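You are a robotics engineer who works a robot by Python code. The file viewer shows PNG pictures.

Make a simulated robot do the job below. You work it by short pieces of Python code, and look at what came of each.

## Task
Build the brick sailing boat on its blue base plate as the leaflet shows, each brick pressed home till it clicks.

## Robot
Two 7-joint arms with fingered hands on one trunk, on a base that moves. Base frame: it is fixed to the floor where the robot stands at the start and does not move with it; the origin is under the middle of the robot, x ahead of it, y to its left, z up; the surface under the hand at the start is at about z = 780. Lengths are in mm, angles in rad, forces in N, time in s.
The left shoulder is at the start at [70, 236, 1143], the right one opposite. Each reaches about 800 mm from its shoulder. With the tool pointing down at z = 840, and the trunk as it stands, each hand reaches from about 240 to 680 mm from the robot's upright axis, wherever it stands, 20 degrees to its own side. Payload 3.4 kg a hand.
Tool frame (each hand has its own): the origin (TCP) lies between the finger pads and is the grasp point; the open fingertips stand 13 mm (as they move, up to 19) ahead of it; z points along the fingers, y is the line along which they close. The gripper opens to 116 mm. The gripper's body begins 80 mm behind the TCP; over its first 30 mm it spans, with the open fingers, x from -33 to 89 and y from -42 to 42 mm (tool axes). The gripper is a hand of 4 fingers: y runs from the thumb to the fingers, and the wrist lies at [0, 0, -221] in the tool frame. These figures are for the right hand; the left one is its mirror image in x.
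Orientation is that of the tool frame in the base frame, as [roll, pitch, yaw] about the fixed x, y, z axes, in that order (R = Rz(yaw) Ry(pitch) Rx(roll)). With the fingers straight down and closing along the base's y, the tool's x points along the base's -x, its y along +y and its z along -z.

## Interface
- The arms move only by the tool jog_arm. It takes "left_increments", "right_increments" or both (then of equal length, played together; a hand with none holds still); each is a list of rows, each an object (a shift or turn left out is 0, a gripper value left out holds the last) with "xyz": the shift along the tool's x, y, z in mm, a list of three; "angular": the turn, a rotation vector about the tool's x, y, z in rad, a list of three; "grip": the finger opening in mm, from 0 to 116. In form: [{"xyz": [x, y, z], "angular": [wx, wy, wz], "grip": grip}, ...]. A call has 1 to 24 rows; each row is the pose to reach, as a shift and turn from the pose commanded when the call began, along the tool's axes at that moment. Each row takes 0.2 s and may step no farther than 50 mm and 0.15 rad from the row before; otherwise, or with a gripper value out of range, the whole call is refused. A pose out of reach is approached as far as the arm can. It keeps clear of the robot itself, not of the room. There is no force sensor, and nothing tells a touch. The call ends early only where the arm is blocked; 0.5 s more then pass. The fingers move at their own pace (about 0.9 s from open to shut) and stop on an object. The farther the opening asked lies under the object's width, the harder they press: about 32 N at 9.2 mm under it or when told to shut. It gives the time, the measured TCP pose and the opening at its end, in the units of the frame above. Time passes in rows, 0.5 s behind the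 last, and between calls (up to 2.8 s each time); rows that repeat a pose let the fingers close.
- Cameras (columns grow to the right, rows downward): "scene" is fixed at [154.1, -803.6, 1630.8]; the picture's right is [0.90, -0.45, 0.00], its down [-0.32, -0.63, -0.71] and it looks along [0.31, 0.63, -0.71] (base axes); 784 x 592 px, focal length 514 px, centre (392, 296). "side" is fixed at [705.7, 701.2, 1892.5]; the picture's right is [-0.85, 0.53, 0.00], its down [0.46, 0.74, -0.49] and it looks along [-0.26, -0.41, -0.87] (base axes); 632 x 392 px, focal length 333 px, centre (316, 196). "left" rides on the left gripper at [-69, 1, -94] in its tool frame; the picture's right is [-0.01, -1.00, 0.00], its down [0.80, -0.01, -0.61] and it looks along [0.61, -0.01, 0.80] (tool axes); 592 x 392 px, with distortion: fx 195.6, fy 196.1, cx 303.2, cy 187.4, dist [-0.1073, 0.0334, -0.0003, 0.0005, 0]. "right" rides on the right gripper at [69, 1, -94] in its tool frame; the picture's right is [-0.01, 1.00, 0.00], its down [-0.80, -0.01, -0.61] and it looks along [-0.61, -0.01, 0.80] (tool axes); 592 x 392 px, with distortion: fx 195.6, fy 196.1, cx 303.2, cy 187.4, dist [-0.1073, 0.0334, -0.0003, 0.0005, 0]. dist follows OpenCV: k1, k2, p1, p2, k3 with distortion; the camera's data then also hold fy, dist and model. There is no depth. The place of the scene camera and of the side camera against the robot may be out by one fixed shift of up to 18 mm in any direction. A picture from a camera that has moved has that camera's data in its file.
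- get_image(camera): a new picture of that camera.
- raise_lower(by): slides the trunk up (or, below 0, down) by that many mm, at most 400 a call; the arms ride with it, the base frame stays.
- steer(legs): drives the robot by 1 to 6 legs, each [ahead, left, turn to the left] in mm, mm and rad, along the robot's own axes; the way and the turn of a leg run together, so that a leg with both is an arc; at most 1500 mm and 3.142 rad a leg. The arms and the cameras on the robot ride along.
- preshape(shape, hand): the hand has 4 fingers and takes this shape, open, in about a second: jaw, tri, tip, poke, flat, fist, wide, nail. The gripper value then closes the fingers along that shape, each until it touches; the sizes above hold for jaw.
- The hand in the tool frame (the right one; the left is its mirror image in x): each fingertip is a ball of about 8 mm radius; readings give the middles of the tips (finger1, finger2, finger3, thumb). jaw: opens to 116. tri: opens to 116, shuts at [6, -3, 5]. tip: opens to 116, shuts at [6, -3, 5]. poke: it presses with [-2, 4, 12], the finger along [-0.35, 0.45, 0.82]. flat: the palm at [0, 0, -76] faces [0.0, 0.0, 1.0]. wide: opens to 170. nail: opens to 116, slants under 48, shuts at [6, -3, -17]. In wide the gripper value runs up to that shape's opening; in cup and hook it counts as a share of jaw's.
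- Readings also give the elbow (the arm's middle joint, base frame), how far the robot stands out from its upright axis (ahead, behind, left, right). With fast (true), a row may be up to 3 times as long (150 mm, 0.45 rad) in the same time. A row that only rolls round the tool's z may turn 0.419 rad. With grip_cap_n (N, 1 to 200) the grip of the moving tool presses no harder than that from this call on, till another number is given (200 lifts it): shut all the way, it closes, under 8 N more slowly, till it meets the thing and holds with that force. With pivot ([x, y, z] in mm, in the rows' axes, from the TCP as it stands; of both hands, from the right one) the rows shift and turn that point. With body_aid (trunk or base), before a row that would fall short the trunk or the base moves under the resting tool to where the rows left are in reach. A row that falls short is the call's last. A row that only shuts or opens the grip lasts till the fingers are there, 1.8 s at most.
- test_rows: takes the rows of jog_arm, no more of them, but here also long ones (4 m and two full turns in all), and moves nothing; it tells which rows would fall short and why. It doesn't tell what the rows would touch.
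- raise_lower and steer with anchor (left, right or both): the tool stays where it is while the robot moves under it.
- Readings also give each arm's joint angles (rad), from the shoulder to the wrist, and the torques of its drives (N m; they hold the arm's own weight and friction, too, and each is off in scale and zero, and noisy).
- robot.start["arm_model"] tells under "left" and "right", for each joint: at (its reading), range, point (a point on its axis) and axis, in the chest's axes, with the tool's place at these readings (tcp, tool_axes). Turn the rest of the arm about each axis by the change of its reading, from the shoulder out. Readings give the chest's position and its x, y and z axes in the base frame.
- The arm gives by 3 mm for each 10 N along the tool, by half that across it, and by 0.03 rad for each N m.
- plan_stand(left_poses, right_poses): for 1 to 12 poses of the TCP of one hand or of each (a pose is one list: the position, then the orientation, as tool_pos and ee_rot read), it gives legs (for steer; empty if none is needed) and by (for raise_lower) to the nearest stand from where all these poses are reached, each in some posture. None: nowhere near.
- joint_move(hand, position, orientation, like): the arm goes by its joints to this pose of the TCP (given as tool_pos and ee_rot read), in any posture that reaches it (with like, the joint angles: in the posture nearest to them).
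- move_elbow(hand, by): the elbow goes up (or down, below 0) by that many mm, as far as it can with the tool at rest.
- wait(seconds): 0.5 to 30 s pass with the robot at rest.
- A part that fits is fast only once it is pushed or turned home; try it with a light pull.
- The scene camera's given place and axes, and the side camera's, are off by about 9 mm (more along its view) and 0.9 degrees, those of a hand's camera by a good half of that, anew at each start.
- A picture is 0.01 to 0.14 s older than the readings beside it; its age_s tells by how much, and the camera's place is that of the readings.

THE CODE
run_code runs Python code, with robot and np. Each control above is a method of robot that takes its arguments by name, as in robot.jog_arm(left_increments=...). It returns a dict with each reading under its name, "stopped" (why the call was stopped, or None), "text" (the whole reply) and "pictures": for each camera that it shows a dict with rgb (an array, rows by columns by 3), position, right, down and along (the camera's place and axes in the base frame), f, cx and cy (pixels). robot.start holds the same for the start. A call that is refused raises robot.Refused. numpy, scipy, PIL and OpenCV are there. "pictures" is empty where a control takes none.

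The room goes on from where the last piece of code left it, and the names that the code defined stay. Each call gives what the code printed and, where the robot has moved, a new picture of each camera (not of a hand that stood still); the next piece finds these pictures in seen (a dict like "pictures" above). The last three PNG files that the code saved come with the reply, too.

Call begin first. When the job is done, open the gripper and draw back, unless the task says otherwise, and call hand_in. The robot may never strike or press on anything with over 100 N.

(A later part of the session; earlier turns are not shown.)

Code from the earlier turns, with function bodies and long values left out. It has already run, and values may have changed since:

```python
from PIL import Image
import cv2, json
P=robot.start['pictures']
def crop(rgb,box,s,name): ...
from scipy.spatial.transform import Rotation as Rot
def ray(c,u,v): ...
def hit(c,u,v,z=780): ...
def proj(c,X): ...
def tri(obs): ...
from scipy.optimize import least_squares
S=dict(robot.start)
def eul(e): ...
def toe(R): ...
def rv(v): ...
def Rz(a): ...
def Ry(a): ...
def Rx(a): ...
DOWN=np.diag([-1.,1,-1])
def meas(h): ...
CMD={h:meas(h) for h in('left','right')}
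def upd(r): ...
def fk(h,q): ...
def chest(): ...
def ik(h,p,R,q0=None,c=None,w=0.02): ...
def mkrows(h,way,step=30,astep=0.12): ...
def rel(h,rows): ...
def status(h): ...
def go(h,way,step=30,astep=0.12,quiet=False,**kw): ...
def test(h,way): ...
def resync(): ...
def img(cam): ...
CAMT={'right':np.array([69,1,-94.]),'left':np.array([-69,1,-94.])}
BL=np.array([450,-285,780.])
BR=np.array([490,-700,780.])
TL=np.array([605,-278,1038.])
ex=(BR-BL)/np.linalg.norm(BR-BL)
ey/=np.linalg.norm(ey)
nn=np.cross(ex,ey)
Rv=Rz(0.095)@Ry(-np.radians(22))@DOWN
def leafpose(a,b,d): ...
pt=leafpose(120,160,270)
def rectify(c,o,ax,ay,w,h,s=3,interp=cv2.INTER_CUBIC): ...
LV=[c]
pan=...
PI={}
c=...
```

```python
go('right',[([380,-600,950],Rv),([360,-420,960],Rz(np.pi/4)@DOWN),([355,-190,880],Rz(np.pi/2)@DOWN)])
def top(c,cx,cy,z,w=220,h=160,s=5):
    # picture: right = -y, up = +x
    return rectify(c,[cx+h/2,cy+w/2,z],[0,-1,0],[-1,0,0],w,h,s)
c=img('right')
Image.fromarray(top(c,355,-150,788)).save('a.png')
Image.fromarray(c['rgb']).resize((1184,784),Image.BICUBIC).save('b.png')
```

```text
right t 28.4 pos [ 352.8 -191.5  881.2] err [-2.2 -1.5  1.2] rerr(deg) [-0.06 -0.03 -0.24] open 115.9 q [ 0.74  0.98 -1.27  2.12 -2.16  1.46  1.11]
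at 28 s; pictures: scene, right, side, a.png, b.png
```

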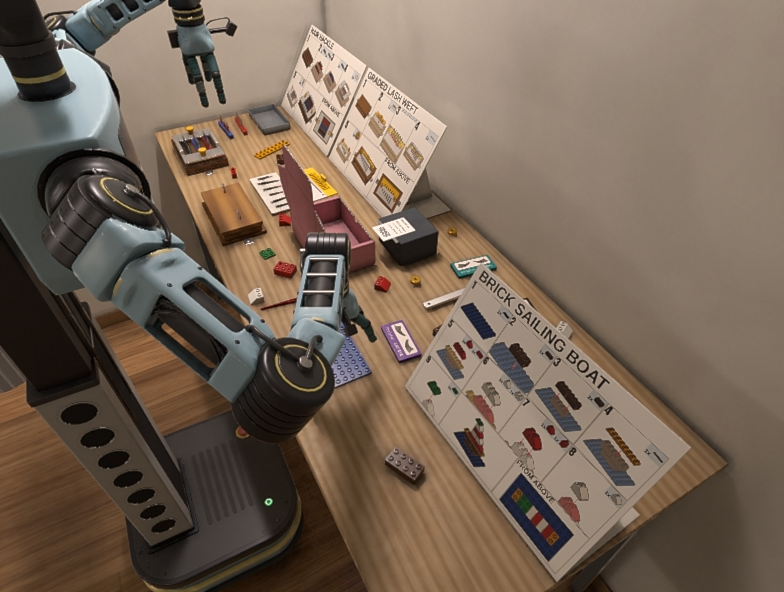

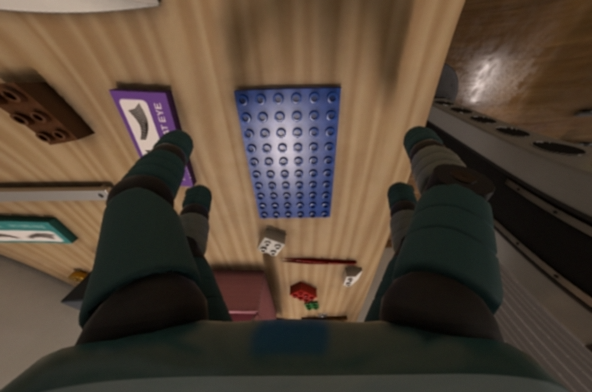

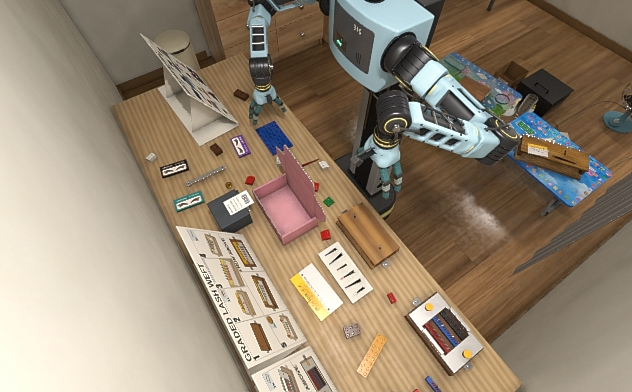

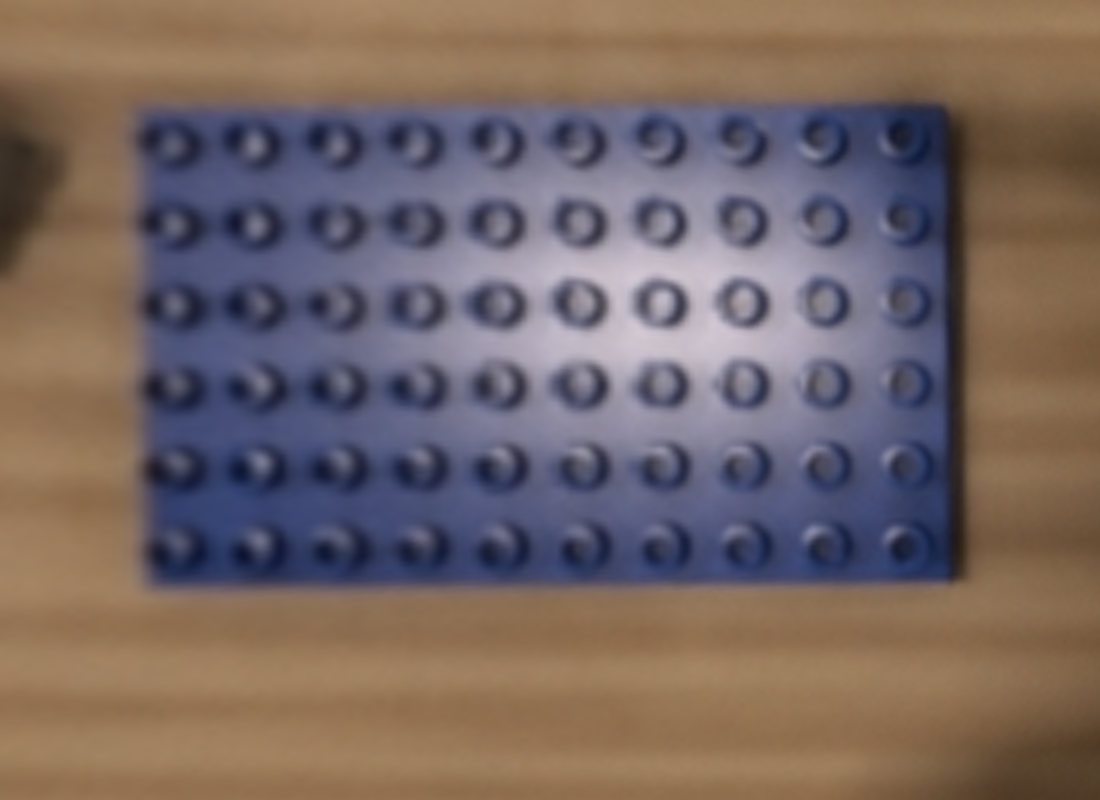

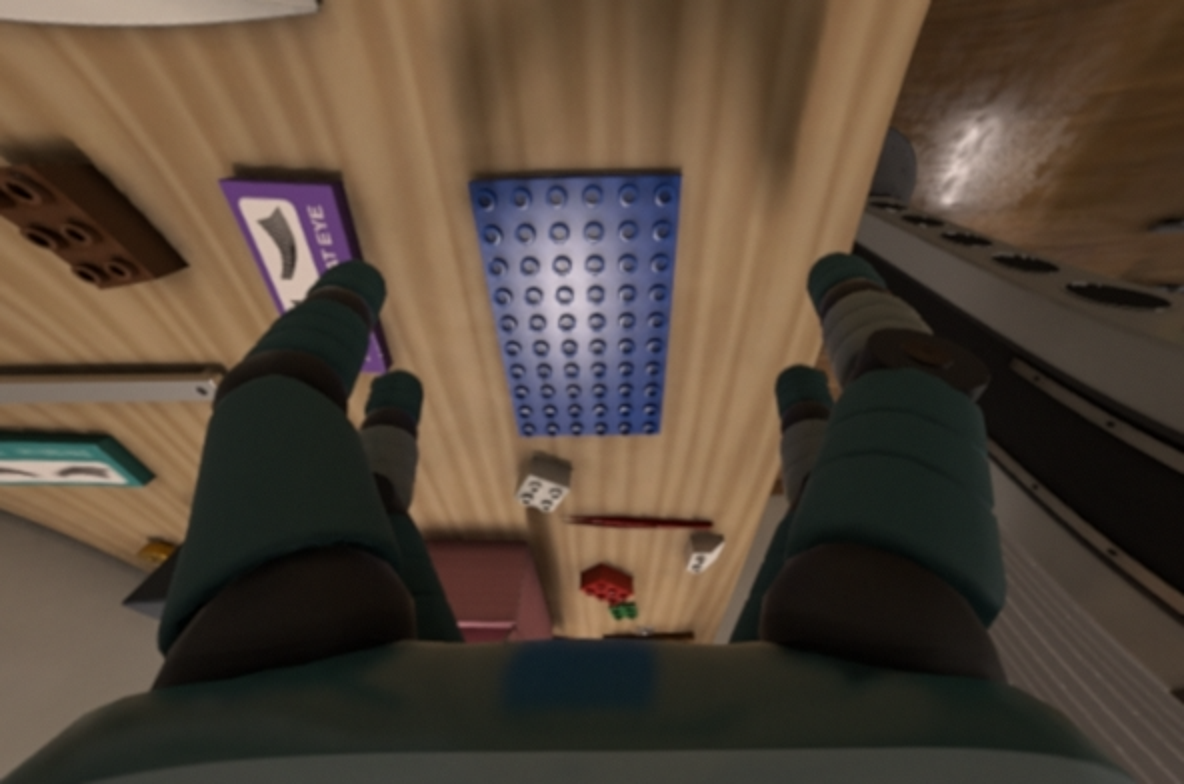

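```python
def snap(cam):
    r=robot.get_image(camera=cam);c=dict(r['pictures'][cam])
    if cam in CMD:
        if cam+'_tool_pos' in r: upd(r)
        c['tp'],c['tR']=meas(cam);c['cp'],c['cR']=CMD[cam];c['q']=np.array(S[cam+'_joint angles']);c['hand']=cam;c['chest']=chest()
    return c
r=robot.get_image(camera='right');print(r.keys());print(r['text'])
CAL=[]
pc=np.array([352,-150,786.])
def viewpose(h,tgt,yaw,tilt,dist,roll=0,ang=15):
    R=Rz(np.radians(yaw))@DOWN@Ry(np.radians(tilt))@Rx(np.radians(roll))
    s=1 if h=='right' else -1
    d=R@np.array([-s*np.sin(np.radians(ang)),0,np.cos(np.radians(ang))])
    return np.array(tgt)-d*dist-R@CAMT[h],R
for a in [(90,0,170,0),(90,0,200,15),(90,15,180,-15),(45,0,170,0),(0,0,170,0),(0,15,200,0),(45,-10,190,10),(135,0,170,0),(180,0,175,0),(180,10,200,0),(135,-10,200,-10),(90,0,160,0)]:
    p,R=viewpose('right',pc,*a)
    go('right',[(p,R)],astep=0.14,quiet=True)
    c=snap('right');CAL.append(c)
    Rc=np.c_[c['right'],c['down'],c['along']]
    print(a,p,'err',c['tp']-p,np.degrees(Rot.from_matrix(c['tR']@R.T).as_rotvec()),'cam',c['tR'].T@(c['position']-c['tp']),np.degrees(Rot.from_matrix(c['tR'].T@Rc).as_rotvec()))
Image.fromarray(np.vstack([np.hstack([CAL[i*3+j]['rgb'] for j in range(3)]) for i in range(4)])).save('a.png')
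```

```text
dict_keys(['stopped', 'text', 'taken', 'pictures'])
taken
(90, 0, 170, 0) [ 353.   -125.    856.21] err [-1.7  -1.    0.69] [-0.17 -0.03 -0.24] cam [ 70.59   1.15 -96.29] [-29.   -29.3   86.91]
(90, 0, 200, 15) [ 327.29 -132.76  882.06] err [-2.29 -0.74 -0.26] [ 0.11 -0.1  -0.18] cam [ 70.6    0.52 -93.92] [-29.19 -29.42  86.96]
(90, 15, 180, -15) [ 373.64 -108.45  854.47] err [-2.24 -1.85  1.53] [0.05 0.04 0.32] cam [ 69.79   0.6  -94.47] [-29.34 -29.43  87.14]
(45, 0, 170, 0) [ 370.39 -133.03  856.21] err [-1.69 -0.47  0.49] [-0.02 -0.02 -0.1 ] cam [ 68.31  -0.46 -95.2 ] [-29.31 -29.41  87.05]
(0, 0, 170, 0) [ 377.   -151.    856.21] err [-1.2  -0.4   1.39] [-0.03  0.23  0.09] cam [ 69.78  -0.05 -94.02] [-29.2  -29.39  87.07]
(0, 15, 200, 0) [ 394.32 -151.    877.34] err [-2.02 -0.6  -0.44] [ 0.09  0.07 -0.11] cam [ 71.29  -0.32 -94.  ] [-29.24 -29.35  86.86]
(45, -10, 190, 10) [ 344.66 -136.75  876.44] err [-1.56 -1.55  0.26] [ 0.1  -0.02 -0.09] cam [ 69.3    0.14 -95.34] [-29.22 -29.34  87.02]
(135, 0, 170, 0) [ 335.03 -131.61  856.21] err [-0.33 -0.49  0.29] [-0.06 -0.19 -0.21] cam [ 70.01   1.86 -93.89] [-29.19 -29.31  86.93]
(180, 0, 175, 0) [ 328.29 -149.    861.04] err [-1.59 -0.2  -0.24] [ 0.03 -0.17  0.06] cam [ 67.88   1.01 -94.6 ] [-29.1  -29.43  86.96]
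(180, 10, 200, 0) [ 317.8  -149.    880.69] err [-0.6  -2.2  -0.59] [-0.03 -0.03 -0.01] cam [ 68.28  -0.14 -95.57] [-29.16 -29.39  87.08]
(135, -10, 200, -10) [ 364.84 -137.09  885.02] err [-1.24 -1.91  2.08] [ 0.26 -0.22  0.02] cam [ 68.36   1.17 -94.26] [-29.24 -29.38  87.11]
(90, 0, 160, 0) [ 353.   -122.41  846.55] err [-1.9  -0.69 -0.05] [ 0.11 -0.15 -0.13] cam [ 69.31   0.6  -96.34] [-29.13 -29.38  86.97]
at 48 s; pictures: scene, right, side, a.png
```

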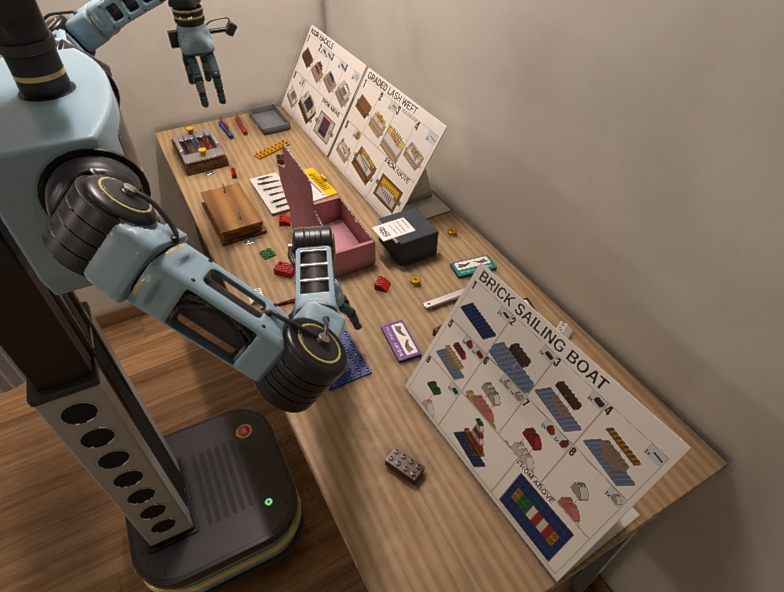

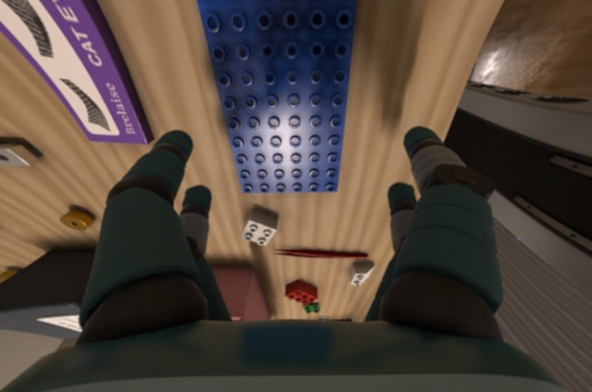

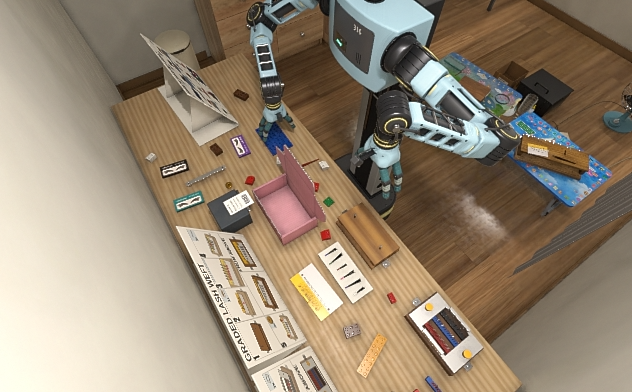

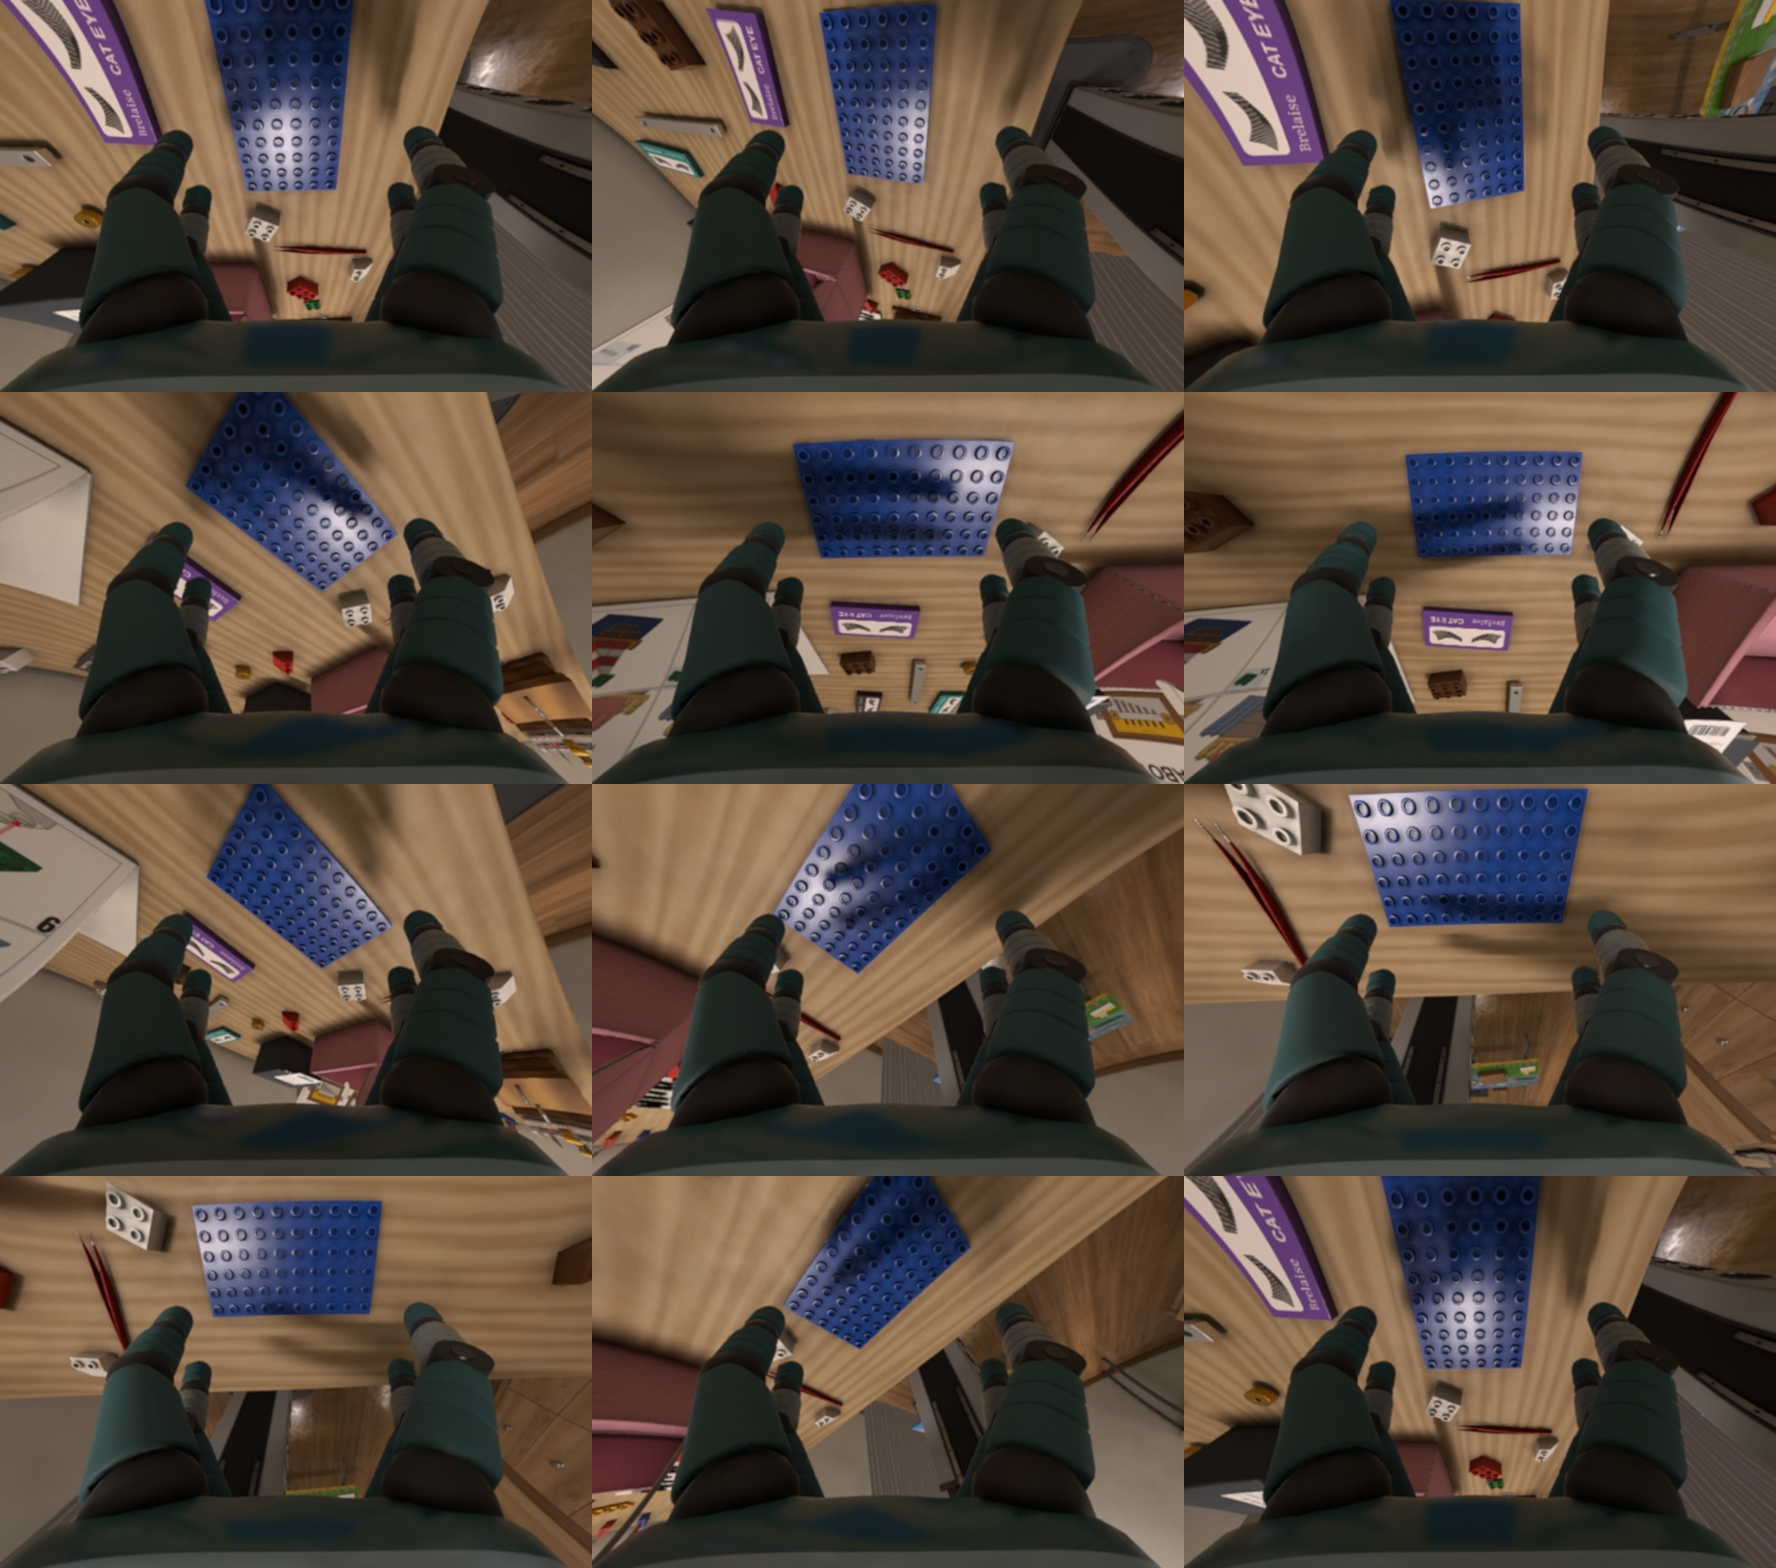

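```python
from scipy.ndimage import map_coordinates, gaussian_filter1d, gaussian_filter
from scipy.spatial import ConvexHull
def camR(c): return np.c_[c['right'],c['down'],c['along']]
def setcam(c,p,R):
    d=dict(c);d['position']=np.array(p);d['right'],d['down'],d['along']=R[:,0],R[:,1],R[:,2];return d
HE={'right':(np.array([69.4,.5,-94.7]),Rot.from_matrix([c['tR'].T@camR(c) for c in CAL]).mean().as_matrix())}
HE0=dict(HE)
def boxv(L,W,H,z0=0): return np.array([[sx*L/2,sy*W/2,z0+z] for z in(0,H) for sx,sy in((-1,-1),(1,-1),(1,1),(-1,1))])
BOXF=[(3,2,1,0),(4,5,6,7),(0,1,5,4),(1,2,6,5),(2,3,7,6),(3,0,4,7)]
def edges_of(V,F,cam):
    # returns list (i,j,kind) kind 1 silhouette, 2 crease
    vis=[]
    for f in F:
        n=np.cross(V[f[1]]-V[f[0]],V[f[2]]-V[f[1]]);vis.append(n@(cam-V[f[0]])>0)
    E={}
    for f,v in zip(F,vis):
        for a,b in zip(f,f[1:]+f[:1]):
            k=(min(a,b),max(a,b));E[k]=E.get(k,0)+int(v)
    return [(a,b,n) for (a,b),n in E.items() if n>0]
def samp(im,uv):
    return map_coordinates(im,[uv[...,1]-.5,uv[...,0]-.5],order=1,mode='nearest')
def blueness(rgb):
    f=rgb.astype(float);return (f[...,2]-f[...,0])
def plate_obs(c,V,rng):
    B=blueness(c['rgb']);out=[];cen=proj(c,V.mean(0))[0]
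    for a,b,k in edges_of(V,BOXF,c['position']):
        if k!=1 or np.linalg.norm(V[a]-V[b])<20: continue
        ts=np.linspace(.05,.95,int(np.linalg.norm(V[a]-V[b])/4))
        X=V[a]+ts[:,None]*(V[b]-V[a]);uv=proj(c,X);t=proj(c,X+(V[b]-V[a])*.001)-uv;t/=np.linalg.norm(t,axis=1)[:,None]
        n=np.c_[t[:,1],-t[:,0]];n*=np.sign(((uv-cen)*n).sum(1))[:,None]
        s=np.arange(-rng-3,rng+3.01,.25)
        for i in range(len(ts)):
            if not(5<uv[i,0]<587 and 5<uv[i,1]<387):continue
            pr=np.mean([samp(B,uv[i]+s[:,None]*n[i]+o*t[i]) for o in(-1,0,1)],0)
            g=-gaussian_filter1d(pr,3,order=1);j=12+np.argmax(g[12:-12])
            if pr[j-12]>0 and pr[j+12]<-25 and 12<j<len(s)-13:
                dj=.5*(g[j-1]-g[j+1])/(g[j-1]-2*g[j]+g[j+1])
                out.append((a,b,ts[i],*(uv[i]+n[i]*(s[j]+.25*dj)),*n[i]))
    return np.array(out)
def edge_res(c,V,o):
    a=o[:,0].astype(int);b=o[:,1].astype(int);X=V[a]+o[:,2:3]*(V[b]-V[a])
    return ((proj(c,X)-o[:,3:5])*o[:,5:7]).sum(1)
def calib(CAL,h,x0=None,key='c',free=True,iters=(8,4,2,2),sig=(0.5,0.12),fixplate=None):
    n=len(CAL)
    def unpack(x):
        he=(HE0[h][0]+x[:3],HE0[h][1]@rv(x[3:6]/200))
        V=(Rz(x[9]/100)@boxv(x[10],x[11],-x[12]).T).T[[4,5,6,7,0,1,2,3]]+x[6:9]
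        cams=[]
        for i,c in enumerate(CAL):
            d=x[13+6*i:19+6*i]
            tp,tR=(c['cp'],c['cR']) if key=='c' else (c['tp'],c['tR'])
            tp=tp+d[:3];tR=rv(d[3:]/200)@tR
            cams.append(setcam(c,tp+tR@he[0],tR@he[1]))
        return he,V,cams
    x=np.r_[np.zeros(6),352,-150,786,1,95.8,159.8,6.4,np.zeros(6*n)] if x0 is None else x0.copy()
    for rng in iters:
        he,V,cams=unpack(x);O=[plate_obs(c,V,rng) for c in cams]
        def f(x):
            he,V,cams=unpack(x);d=x[13:].reshape(-1,6)
            r=np.concatenate([edge_res(c,V,o) for c,o in zip(cams,O)])/0.4
            r=np.sign(r)*np.sqrt(2*(np.sqrt(1+r*r)-1))
            return np.r_[r,(d[:,:3]/sig[0]).ravel(),(d[:,3:]/200/np.radians(sig[1])).ravel(),(x[10]-95.8)/1,(x[11]-159.8)/1,(x[12]-6.4)/3]
        s=least_squares(f,x,max_nfev=15);x=s.x
    he,V,cams=unpack(x)
    print('rms px',[round(float(np.sqrt(np.mean(edge_res(c,V,o)**2))),2) for c,o in zip(cams,O)])
    sd=np.sqrt(np.diag(np.linalg.inv(s.jac.T@s.jac)))
    print('he',x[:3],np.degrees(x[3:6]/200),'plate',x[6:9],np.degrees(x[9]/100),x[10:13]);print('sd',sd[:13])
    d=x[13:].reshape(-1,6).copy();d[:,3:]=np.degrees(d[:,3:]/200);print(d)
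    return x,he,V,cams
xr,he,V,cams=calib(CAL,'right',key='c')
xr2,he2,V2,cams2=calib(CAL,'right',xr,key='m',iters=(3,2))
```

```text
Traceback (most recent call last):
  File "code9", line 71, in <module>
    xr,he,V,cams=calib(CAL,'right',key='c')
                 ~~~~~^^^^^^^^^^^^^^^^^^^^^
  File "code9", line 64, in calib
    s=least_squares(f,x,max_nfev=15);x=s.x
  File "code9", line 61, in f
    r=np.concatenate([edge_res(c,V,o) for c,o in zip(cams,O)])/0.4
                      ~~~~~~~~^^^^^^^
  File "code9", line 42, in edge_res
    a=o[:,0].astype(int);b=o[:,1].astype(int);X=V[a]+o[:,2:3]*(V[b]-V[a])
      ~^^^^^
IndexError: too many indices for array: array is 1-dimensional, but 2 were indexed
at 48 s; pictures: none, as the robot has not moved
```

```python
def overlay(c,polys,box=None,s=4,pts=None,gain=1.0):
    if box is None:
        uv=np.vstack([proj(c,V) for V,F in polys]);box=[int(uv[:,0].min()-15),int(uv[:,1].min()-15),int(uv[:,0].max()+15),int(uv[:,1].max()+15)]
    rgb=np.clip(255*(c['rgb']/255.)**(1/gain),0,255).astype(np.uint8)
    im=Image.fromarray(rgb).crop(box);im=np.array(im.resize((im.width*s,im.height*s),Image.BICUBIC))
    for V,F in polys:
        for a,b,k in edges_of(V,F,c['position']):
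            uv=(proj(c,V[a]+np.linspace(0,1,12)[:,None]*(V[b]-V[a]))-box[:2])*s-.5
            cv2.polylines(im,[np.round(uv*16).astype(np.int32)],False,(0,255,0),1,cv2.LINE_AA,4)
    if pts is not None:
        for p in (pts-box[:2])*s-.5: cv2.circle(im,(int(round(p[0])),int(round(p[1]))),1,(255,255,0),-1)
    return im
def mosaic(ims,cols,name):
    H=max(i.shape[0] for i in ims);W=max(i.shape[1] for i in ims);rows=(len(ims)+cols-1)//cols
    M=np.zeros((H*rows,W*cols,3),np.uint8)
    for k,i in enumerate(ims): M[k//cols*H:k//cols*H+i.shape[0],k%cols*W:k%cols*W+i.shape[1]]=i
    Image.fromarray(M).save(name)
V=(Rz(.01)@boxv(95.8,159.8,6.4,-6.4).T).T+[352,-150,786]
ims=[]
for c in CAL:
    cc=setcam(c,c['cp']+c['cR']@HE0['right'][0],c['cR']@HE0['right'][1])
    o=plate_obs(cc,V,8);print(len(o))
    ims.append(overlay(cc,[(V,BOXF)],box=[170,0,430,220],s=2,pts=o[:,3:5] if len(o) else None))
mosaic(ims,3,'a.png')
print(CAL[0]['rgb'][100,200:260:4],)
```

```text
20
25
20
34
89
107
76
6
0
0
19
20
[[167 135 101]
 [168 136 101]
 [162 128  94]
 [150 116  84]
 [150 120  90]
 [128 102  76]
 [103  83  71]
 [ 51  55  80]
 [ 42  47  73]
 [ 24  28  52]
 [ 33  39  65]
 [ 37  46  77]
 [ 40  50  84]
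 [ 25  35  69]
 [ 18  26  58]]
at 48 s; pictures: a.png
```

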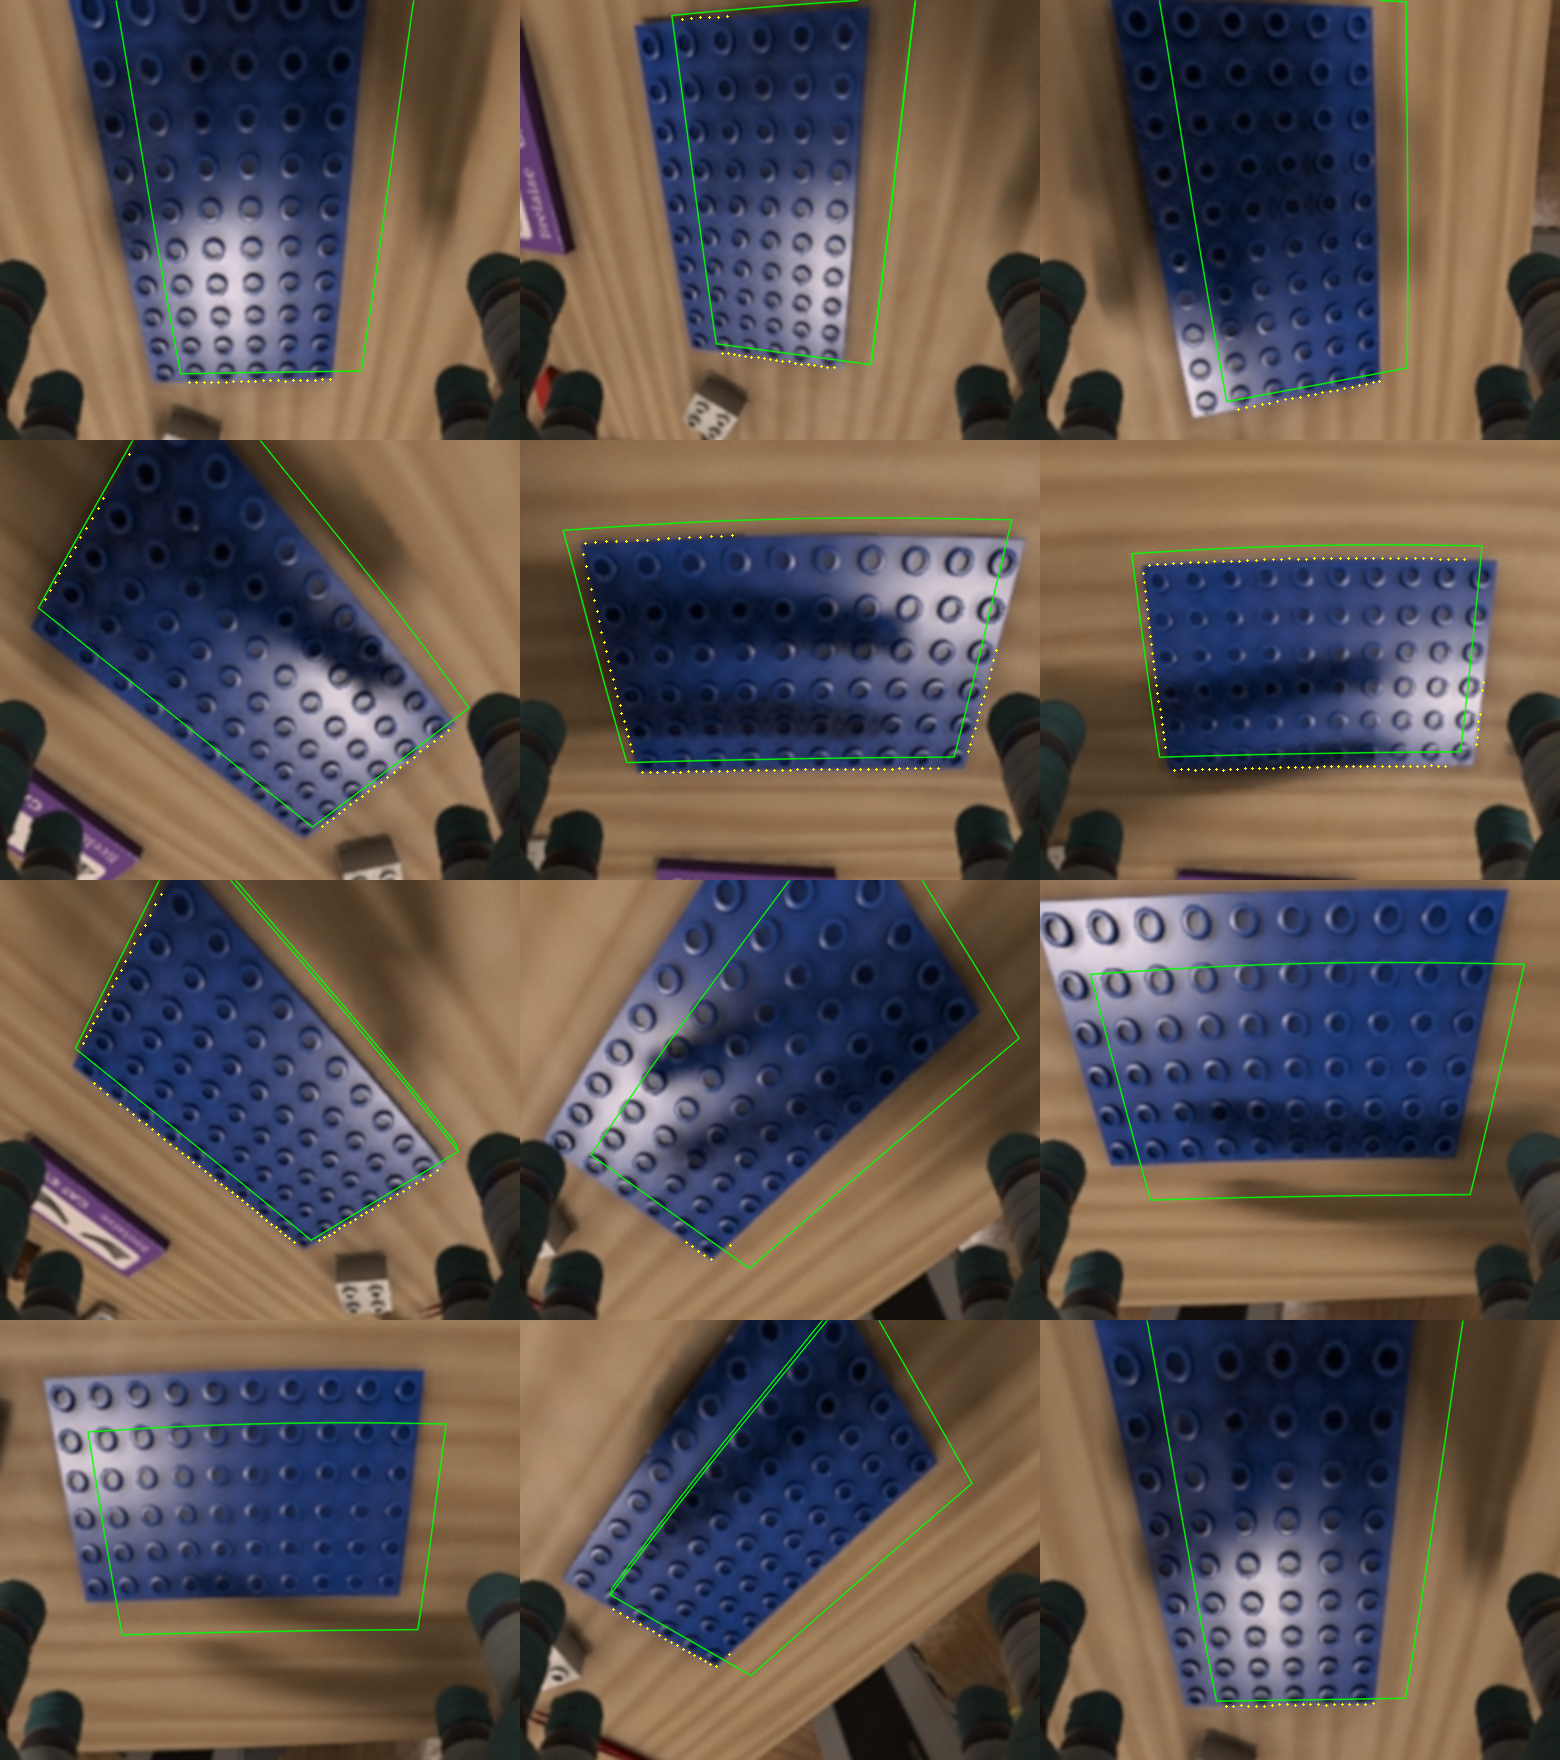

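```python
x0=np.r_[np.zeros(6),366,-145,786,1,95.8,159.8,6.4,np.zeros(6*len(CAL))]
xr,he,V,cams=calib(CAL,'right',x0,key='c',iters=(25,8,3,2))
xr2,he2,V2,cams2=calib(CAL,'right',xr,key='m',iters=(3,2))
mosaic([overlay(c,[(V,BOXF)],box=[170,0,430,220],s=2) for c in cams],3,'a.png')
```

```text
rms px [0.11, 0.18, 0.16, 0.09, 0.16, 0.15, 0.17, 0.11, 0.16, 0.13, 0.13, 0.11]
he [-8.53  1.35  3.64] [ 0.31  0.87 -0.31] plate [ 364.14 -139.89  784.63] 1.1441763353630645 [ 95.62 159.92   3.98]
sd [0.35 0.4  1.22 0.25 0.83 1.1  0.2  0.21 0.88 0.68 0.46 0.77 0.68]
[[ 0.44 -1.53  1.09 -0.26 -0.07 -0.11]
 [-0.41 -0.11 -0.96  0.06  0.11 -0.22]
 [-0.14 -0.02 -0.22  0.03  0.04  0.22]
 [ 0.86  0.26  0.12  0.01 -0.06 -0.01]
 [-0.08  0.72  0.17 -0.05  0.01  0.08]
 [-0.2   0.15 -0.49 -0.06  0.01  0.04]
 [-0.06 -0.51  0.68  0.03 -0.07 -0.29]
 [ 0.55 -0.06 -0.56 -0.08 -0.01 -0.04]
 [-0.53  0.62 -0.53 -0.05  0.04 -0.04]
 [-0.1  -0.08 -0.47 -0.1   0.06  0.12]
 [-0.19 -0.22  1.14  0.06  0.06  0.18]
 [-0.13  0.79  0.02  0.15  0.01  0.07]]
rms px [0.1, 0.18, 0.15, 0.09, 0.17, 0.15, 0.18, 0.11, 0.15, 0.13, 0.13, 0.11]
he [-8.81  1.07  2.64] [0.27 0.67 0.05] plate [ 362.97 -140.7   786.14] 0.6800262747159734 [ 95.59 159.9    3.94]
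sd [0.35 0.4  1.21 0.25 0.83 1.09 0.2  0.21 0.87 0.68 0.46 0.77 0.68]
[[ 0.5  -1.38  0.81 -0.21 -0.07  0.04]
 [ 0.26 -0.5  -0.59 -0.04  0.03 -0.11]
 [ 0.23  0.35 -0.84  0.03 -0.   -0.07]
 [ 0.77  0.05  0.06 -0.02 -0.05  0.03]
 [-0.25  0.79 -0.75 -0.05 -0.03 -0.04]
 [ 0.02  0.21  0.43 -0.04  0.01  0.09]
 [-0.02  0.08  0.62  0.   -0.09 -0.22]
 [-0.48 -0.68 -0.42 -0.08  0.07  0.09]
 [-0.08 -0.16  0.07 -0.11  0.02 -0.14]
 [-0.26  0.82  0.53  0.01  0.03  0.09]
 [-0.69  0.01 -0.33 -0.    0.12  0.1 ]
 [ 0.01  0.41  0.42  0.05 -0.    0.13]]
at 48 s; pictures: a.png
```

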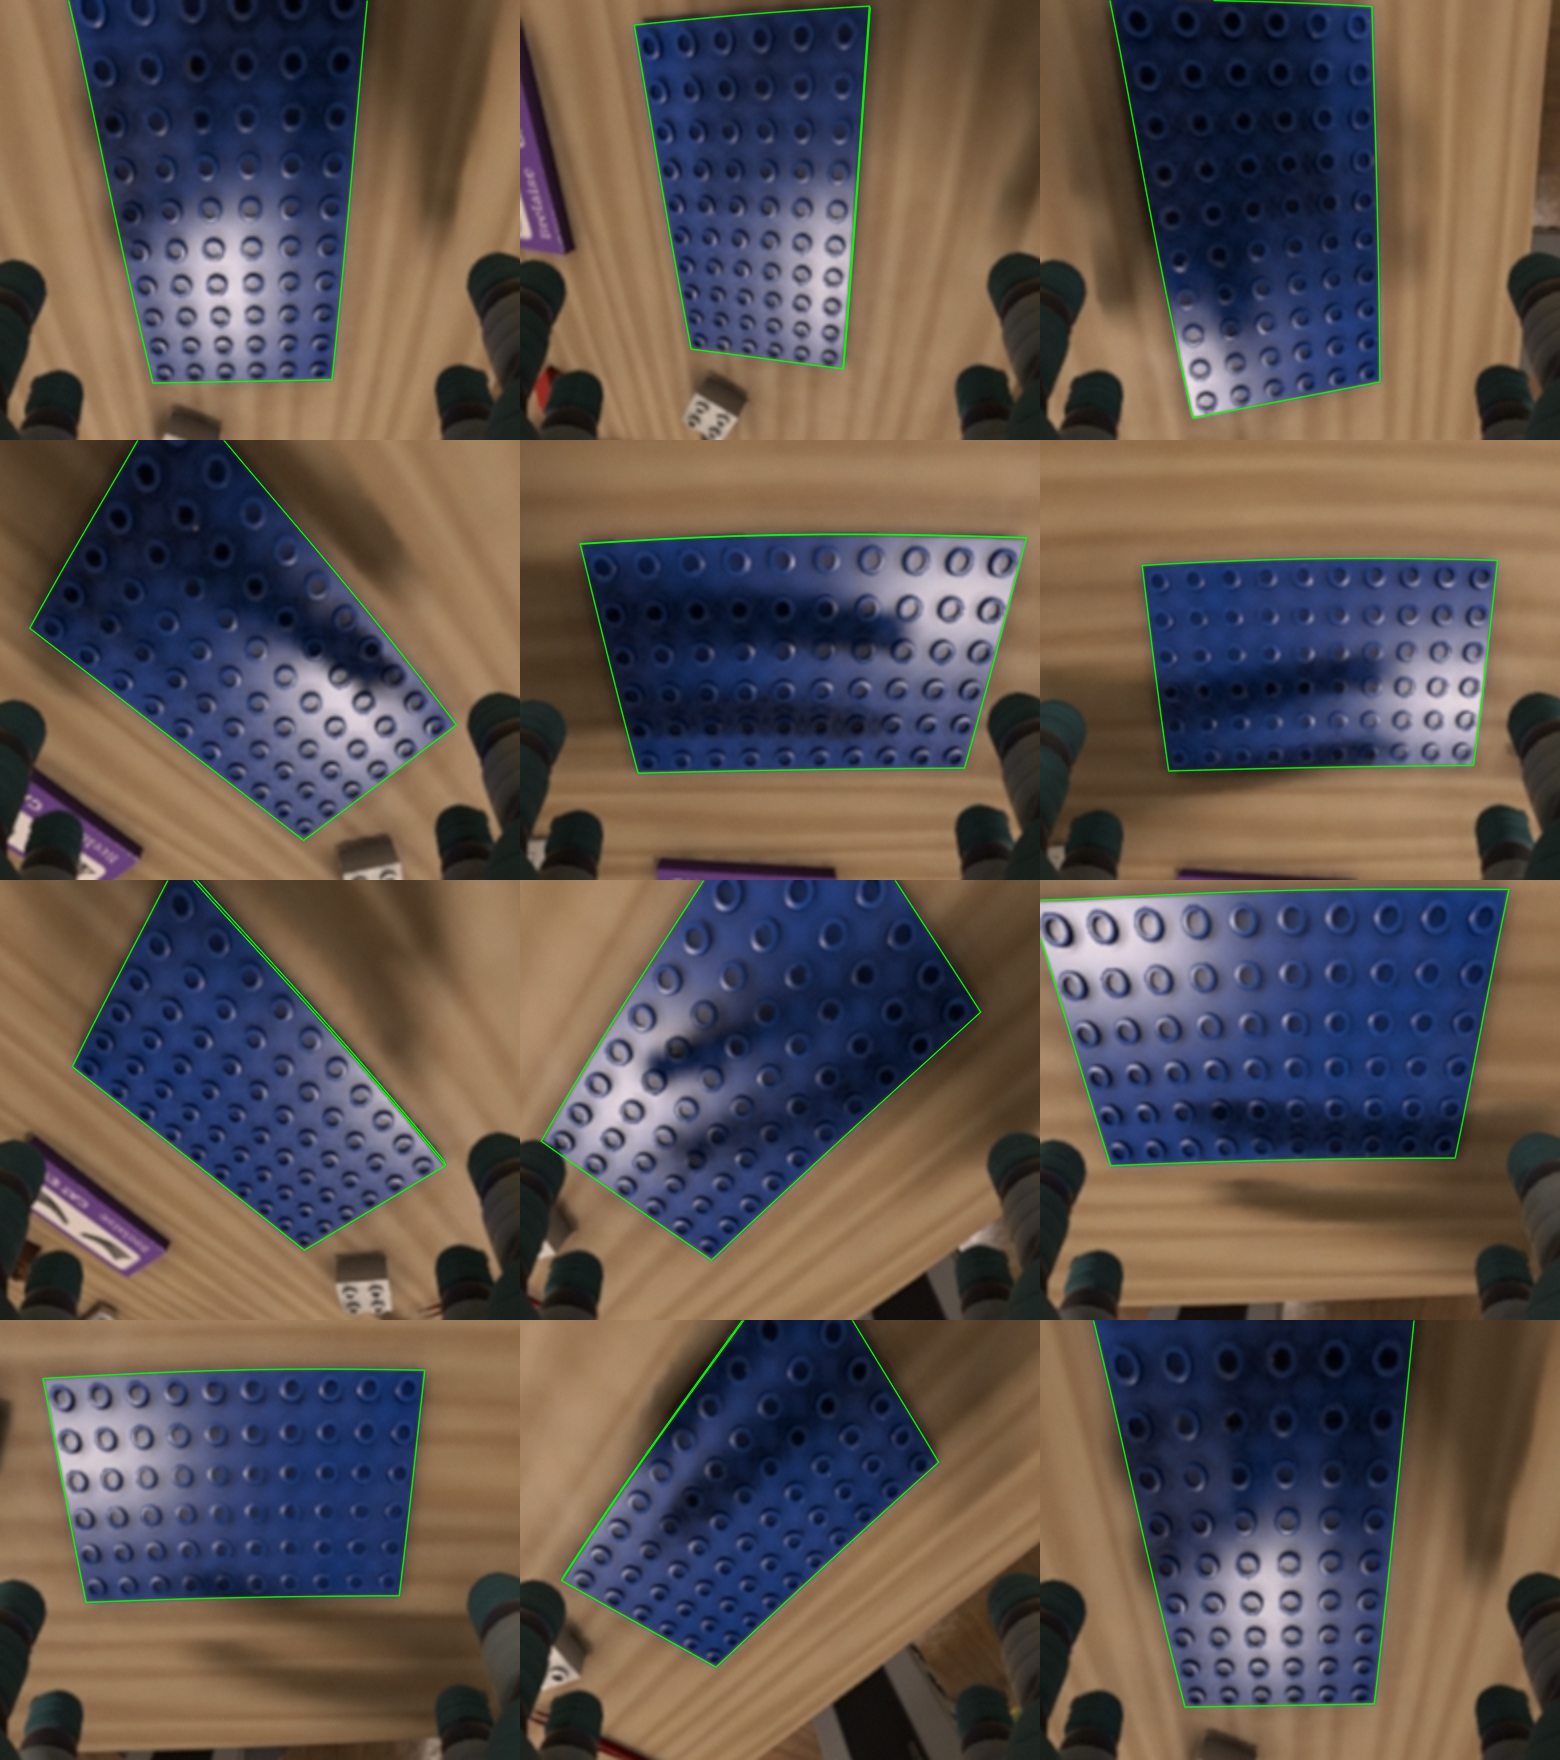

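```python
HE['right']=((he[0]+he2[0])/2,Rot.from_matrix([he[1],he2[1]]).mean().as_matrix())
go('right',[([340,-250,900],Rz(np.pi/2)@DOWN)])
def tips(h): return np.array(S[h+'_fingertips'])
def drawtips(c,h,T,s=2):
    cc=setcam(c,*HE[h]);im=np.array(Image.fromarray(c['rgb']).resize((592*s,392*s),Image.BICUBIC))
    for t in T:
        uv=proj(cc,t)[0];rr=8*195.6/np.linalg.norm(t-HE[h][0])
        cv2.circle(im,(int(uv[0]*s),int(uv[1]*s)),int(rr*s),(0,255,0),1,cv2.LINE_AA)
    return im
ims=[]
for sh in ['jaw','tri','tip','nail']:
    upd(robot.preshape(shape=sh,hand='right'))
    print(sh,S['right_opening'],tips('right').tolist())
    for g in (60,45,32,16,0):
        go('right',[(None,None,g)],quiet=True)
        print('  ',g,S['right_opening'],tips('right').tolist())
        if g==32: ims.append(drawtips(snap('right'),'right',tips('right'))[100:700,250:950])
    go('right',[(None,None,60)],quiet=True)
mosaic(ims,2,'a.png');status('right')
```

```text
right t 50.0 pos [ 338.3 -250.4  900.7] err [-1.7 -0.4  0.7] rerr(deg) [ 0.23 -0.03 -0.01] open 115.9 q [ 0.78  1.24 -1.28  2.23 -2.05  1.35  1.  ]
jaw 115.9 [[19.8, 65.6, 4.6], [-18.6, 65.9, 5.1], [-18.5, -66.5, 4.6], [18.2, -66.1, 5.1]]
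   60 58.9 [[18.8, 36.6, 5.3], [-18.9, 37.1, 4.4], [-18.9, -36.4, 4.9], [20.0, -37.7, 4.1]]
   45 44.1 [[18.8, 29.6, 5.1], [-19.4, 30.4, 4.7], [-18.8, -29.8, 4.6], [18.5, -30.7, 4.6]]
   32 29.7 [[18.8, 22.6, 4.8], [-18.7, 23.3, 4.1], [-19.1, -23.2, 4.3], [18.7, -22.6, 4.3]]
   16 15.1 [[18.8, 15.4, 4.1], [-19.0, 16.2, 4.0], [-19.5, -15.8, 4.3], [19.2, -16.3, 5.0]]
   0 0.0 [[19.3, 5.5, 5.3], [-18.8, 5.5, 3.5], [-19.1, -4.2, 3.5], [18.8, -3.7, 4.5]]
tri 114.4 [[19.1, 66.3, 4.5], [-19.5, 64.8, 5.2], [-18.8, -65.4, 4.9], [19.4, -64.3, 4.5]]
   60 59.3 [[19.4, 36.6, 4.9], [-18.4, 37.5, 5.2], [-19.6, -37.8, 4.9], [18.9, -38.1, 4.6]]
   45 45.4 [[18.8, 31.4, 5.0], [-17.9, 29.5, 5.7], [-18.9, -30.1, 4.6], [19.0, -31.7, 4.4]]
   32 29.5 [[18.7, 18.5, 2.9], [-19.5, 18.2, 3.6], [-18.7, -17.9, 2.8], [19.6, -20.5, 2.6]]
   16 16.3 [[19.0, 16.0, 5.2], [-19.3, 16.3, 3.8], [-19.3, -14.4, 4.1], [18.6, -15.9, 4.4]]
   0 0.0 [[19.4, 4.0, 4.9], [-19.4, 4.4, 3.9], [-19.2, -4.9, 4.2], [18.9, -3.3, 4.0]]
tip 115.8 [[18.9, 65.5, 4.9], [-18.5, 65.9, 4.8], [-19.0, -65.9, 4.9], [19.3, -65.7, 4.4]]
   60 52.8 [[19.0, 35.1, 3.8], [-19.4, 32.9, 3.9], [-19.3, -33.8, 4.6], [18.6, -34.9, 4.2]]
   45 43.8 [[18.8, 30.0, 5.7], [-18.8, 30.1, 4.9], [-18.6, -30.8, 4.6], [19.3, -31.0, 5.2]]
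   32 31.3 [[18.0, 22.7, 5.2], [-18.6, 24.6, 5.0], [-19.0, -22.6, 5.1], [19.4, -22.6, 4.9]]
   16 16.6 [[19.6, 14.9, 4.0], [-18.9, 15.1, 3.9], [-18.4, -14.6, 4.3], [18.6, -16.0, 3.8]]
   0 0.1 [[19.0, 7.0, 3.5], [-18.7, 4.3, 3.9], [-20.0, -5.2, 2.6], [19.5, -2.8, 3.1]]
nail 115.6 [[19.0, 65.1, 5.2], [-19.2, 65.8, 5.1], [-20.1, -65.3, 4.8], [19.0, -66.6, 5.2]]
   60 59.9 [[18.5, 37.1, -6.0], [-18.7, 37.1, -5.4], [-19.1, -37.4, -6.6], [18.7, -38.0, -7.1]]
   45 45.4 [[18.2, 26.2, -13.8], [-19.6, 28.6, -13.4], [-19.2, -26.7, -14.2], [18.9, -27.7, -13.8]]
   32 31.4 [[19.4, 22.4, -18.6], [-18.8, 22.9, -17.4], [-19.1, -22.7, -17.9], [19.1, -23.4, -18.3]]
   16 16.3 [[19.3, 14.8, -18.4], [-18.3, 15.8, -18.5], [-19.3, -15.1, -18.6], [19.3, -16.3, -18.1]]
   0 0.0 [[18.8, 5.2, -19.1], [-18.7, 5.3, -19.2], [-18.6, -5.1, -18.7], [18.6, -5.4, -19.4]]
right t 86.5 pos [ 338.2 -250.5  900.7] err [-1.8 -0.5  0.7] rerr(deg) [ 0.11 -0.03 -0.13] open 59.9 q [ 0.78  1.24 -1.28  2.23 -2.05  1.36  1.  ]
at 86 s; pictures: scene, right, side, a.png
```

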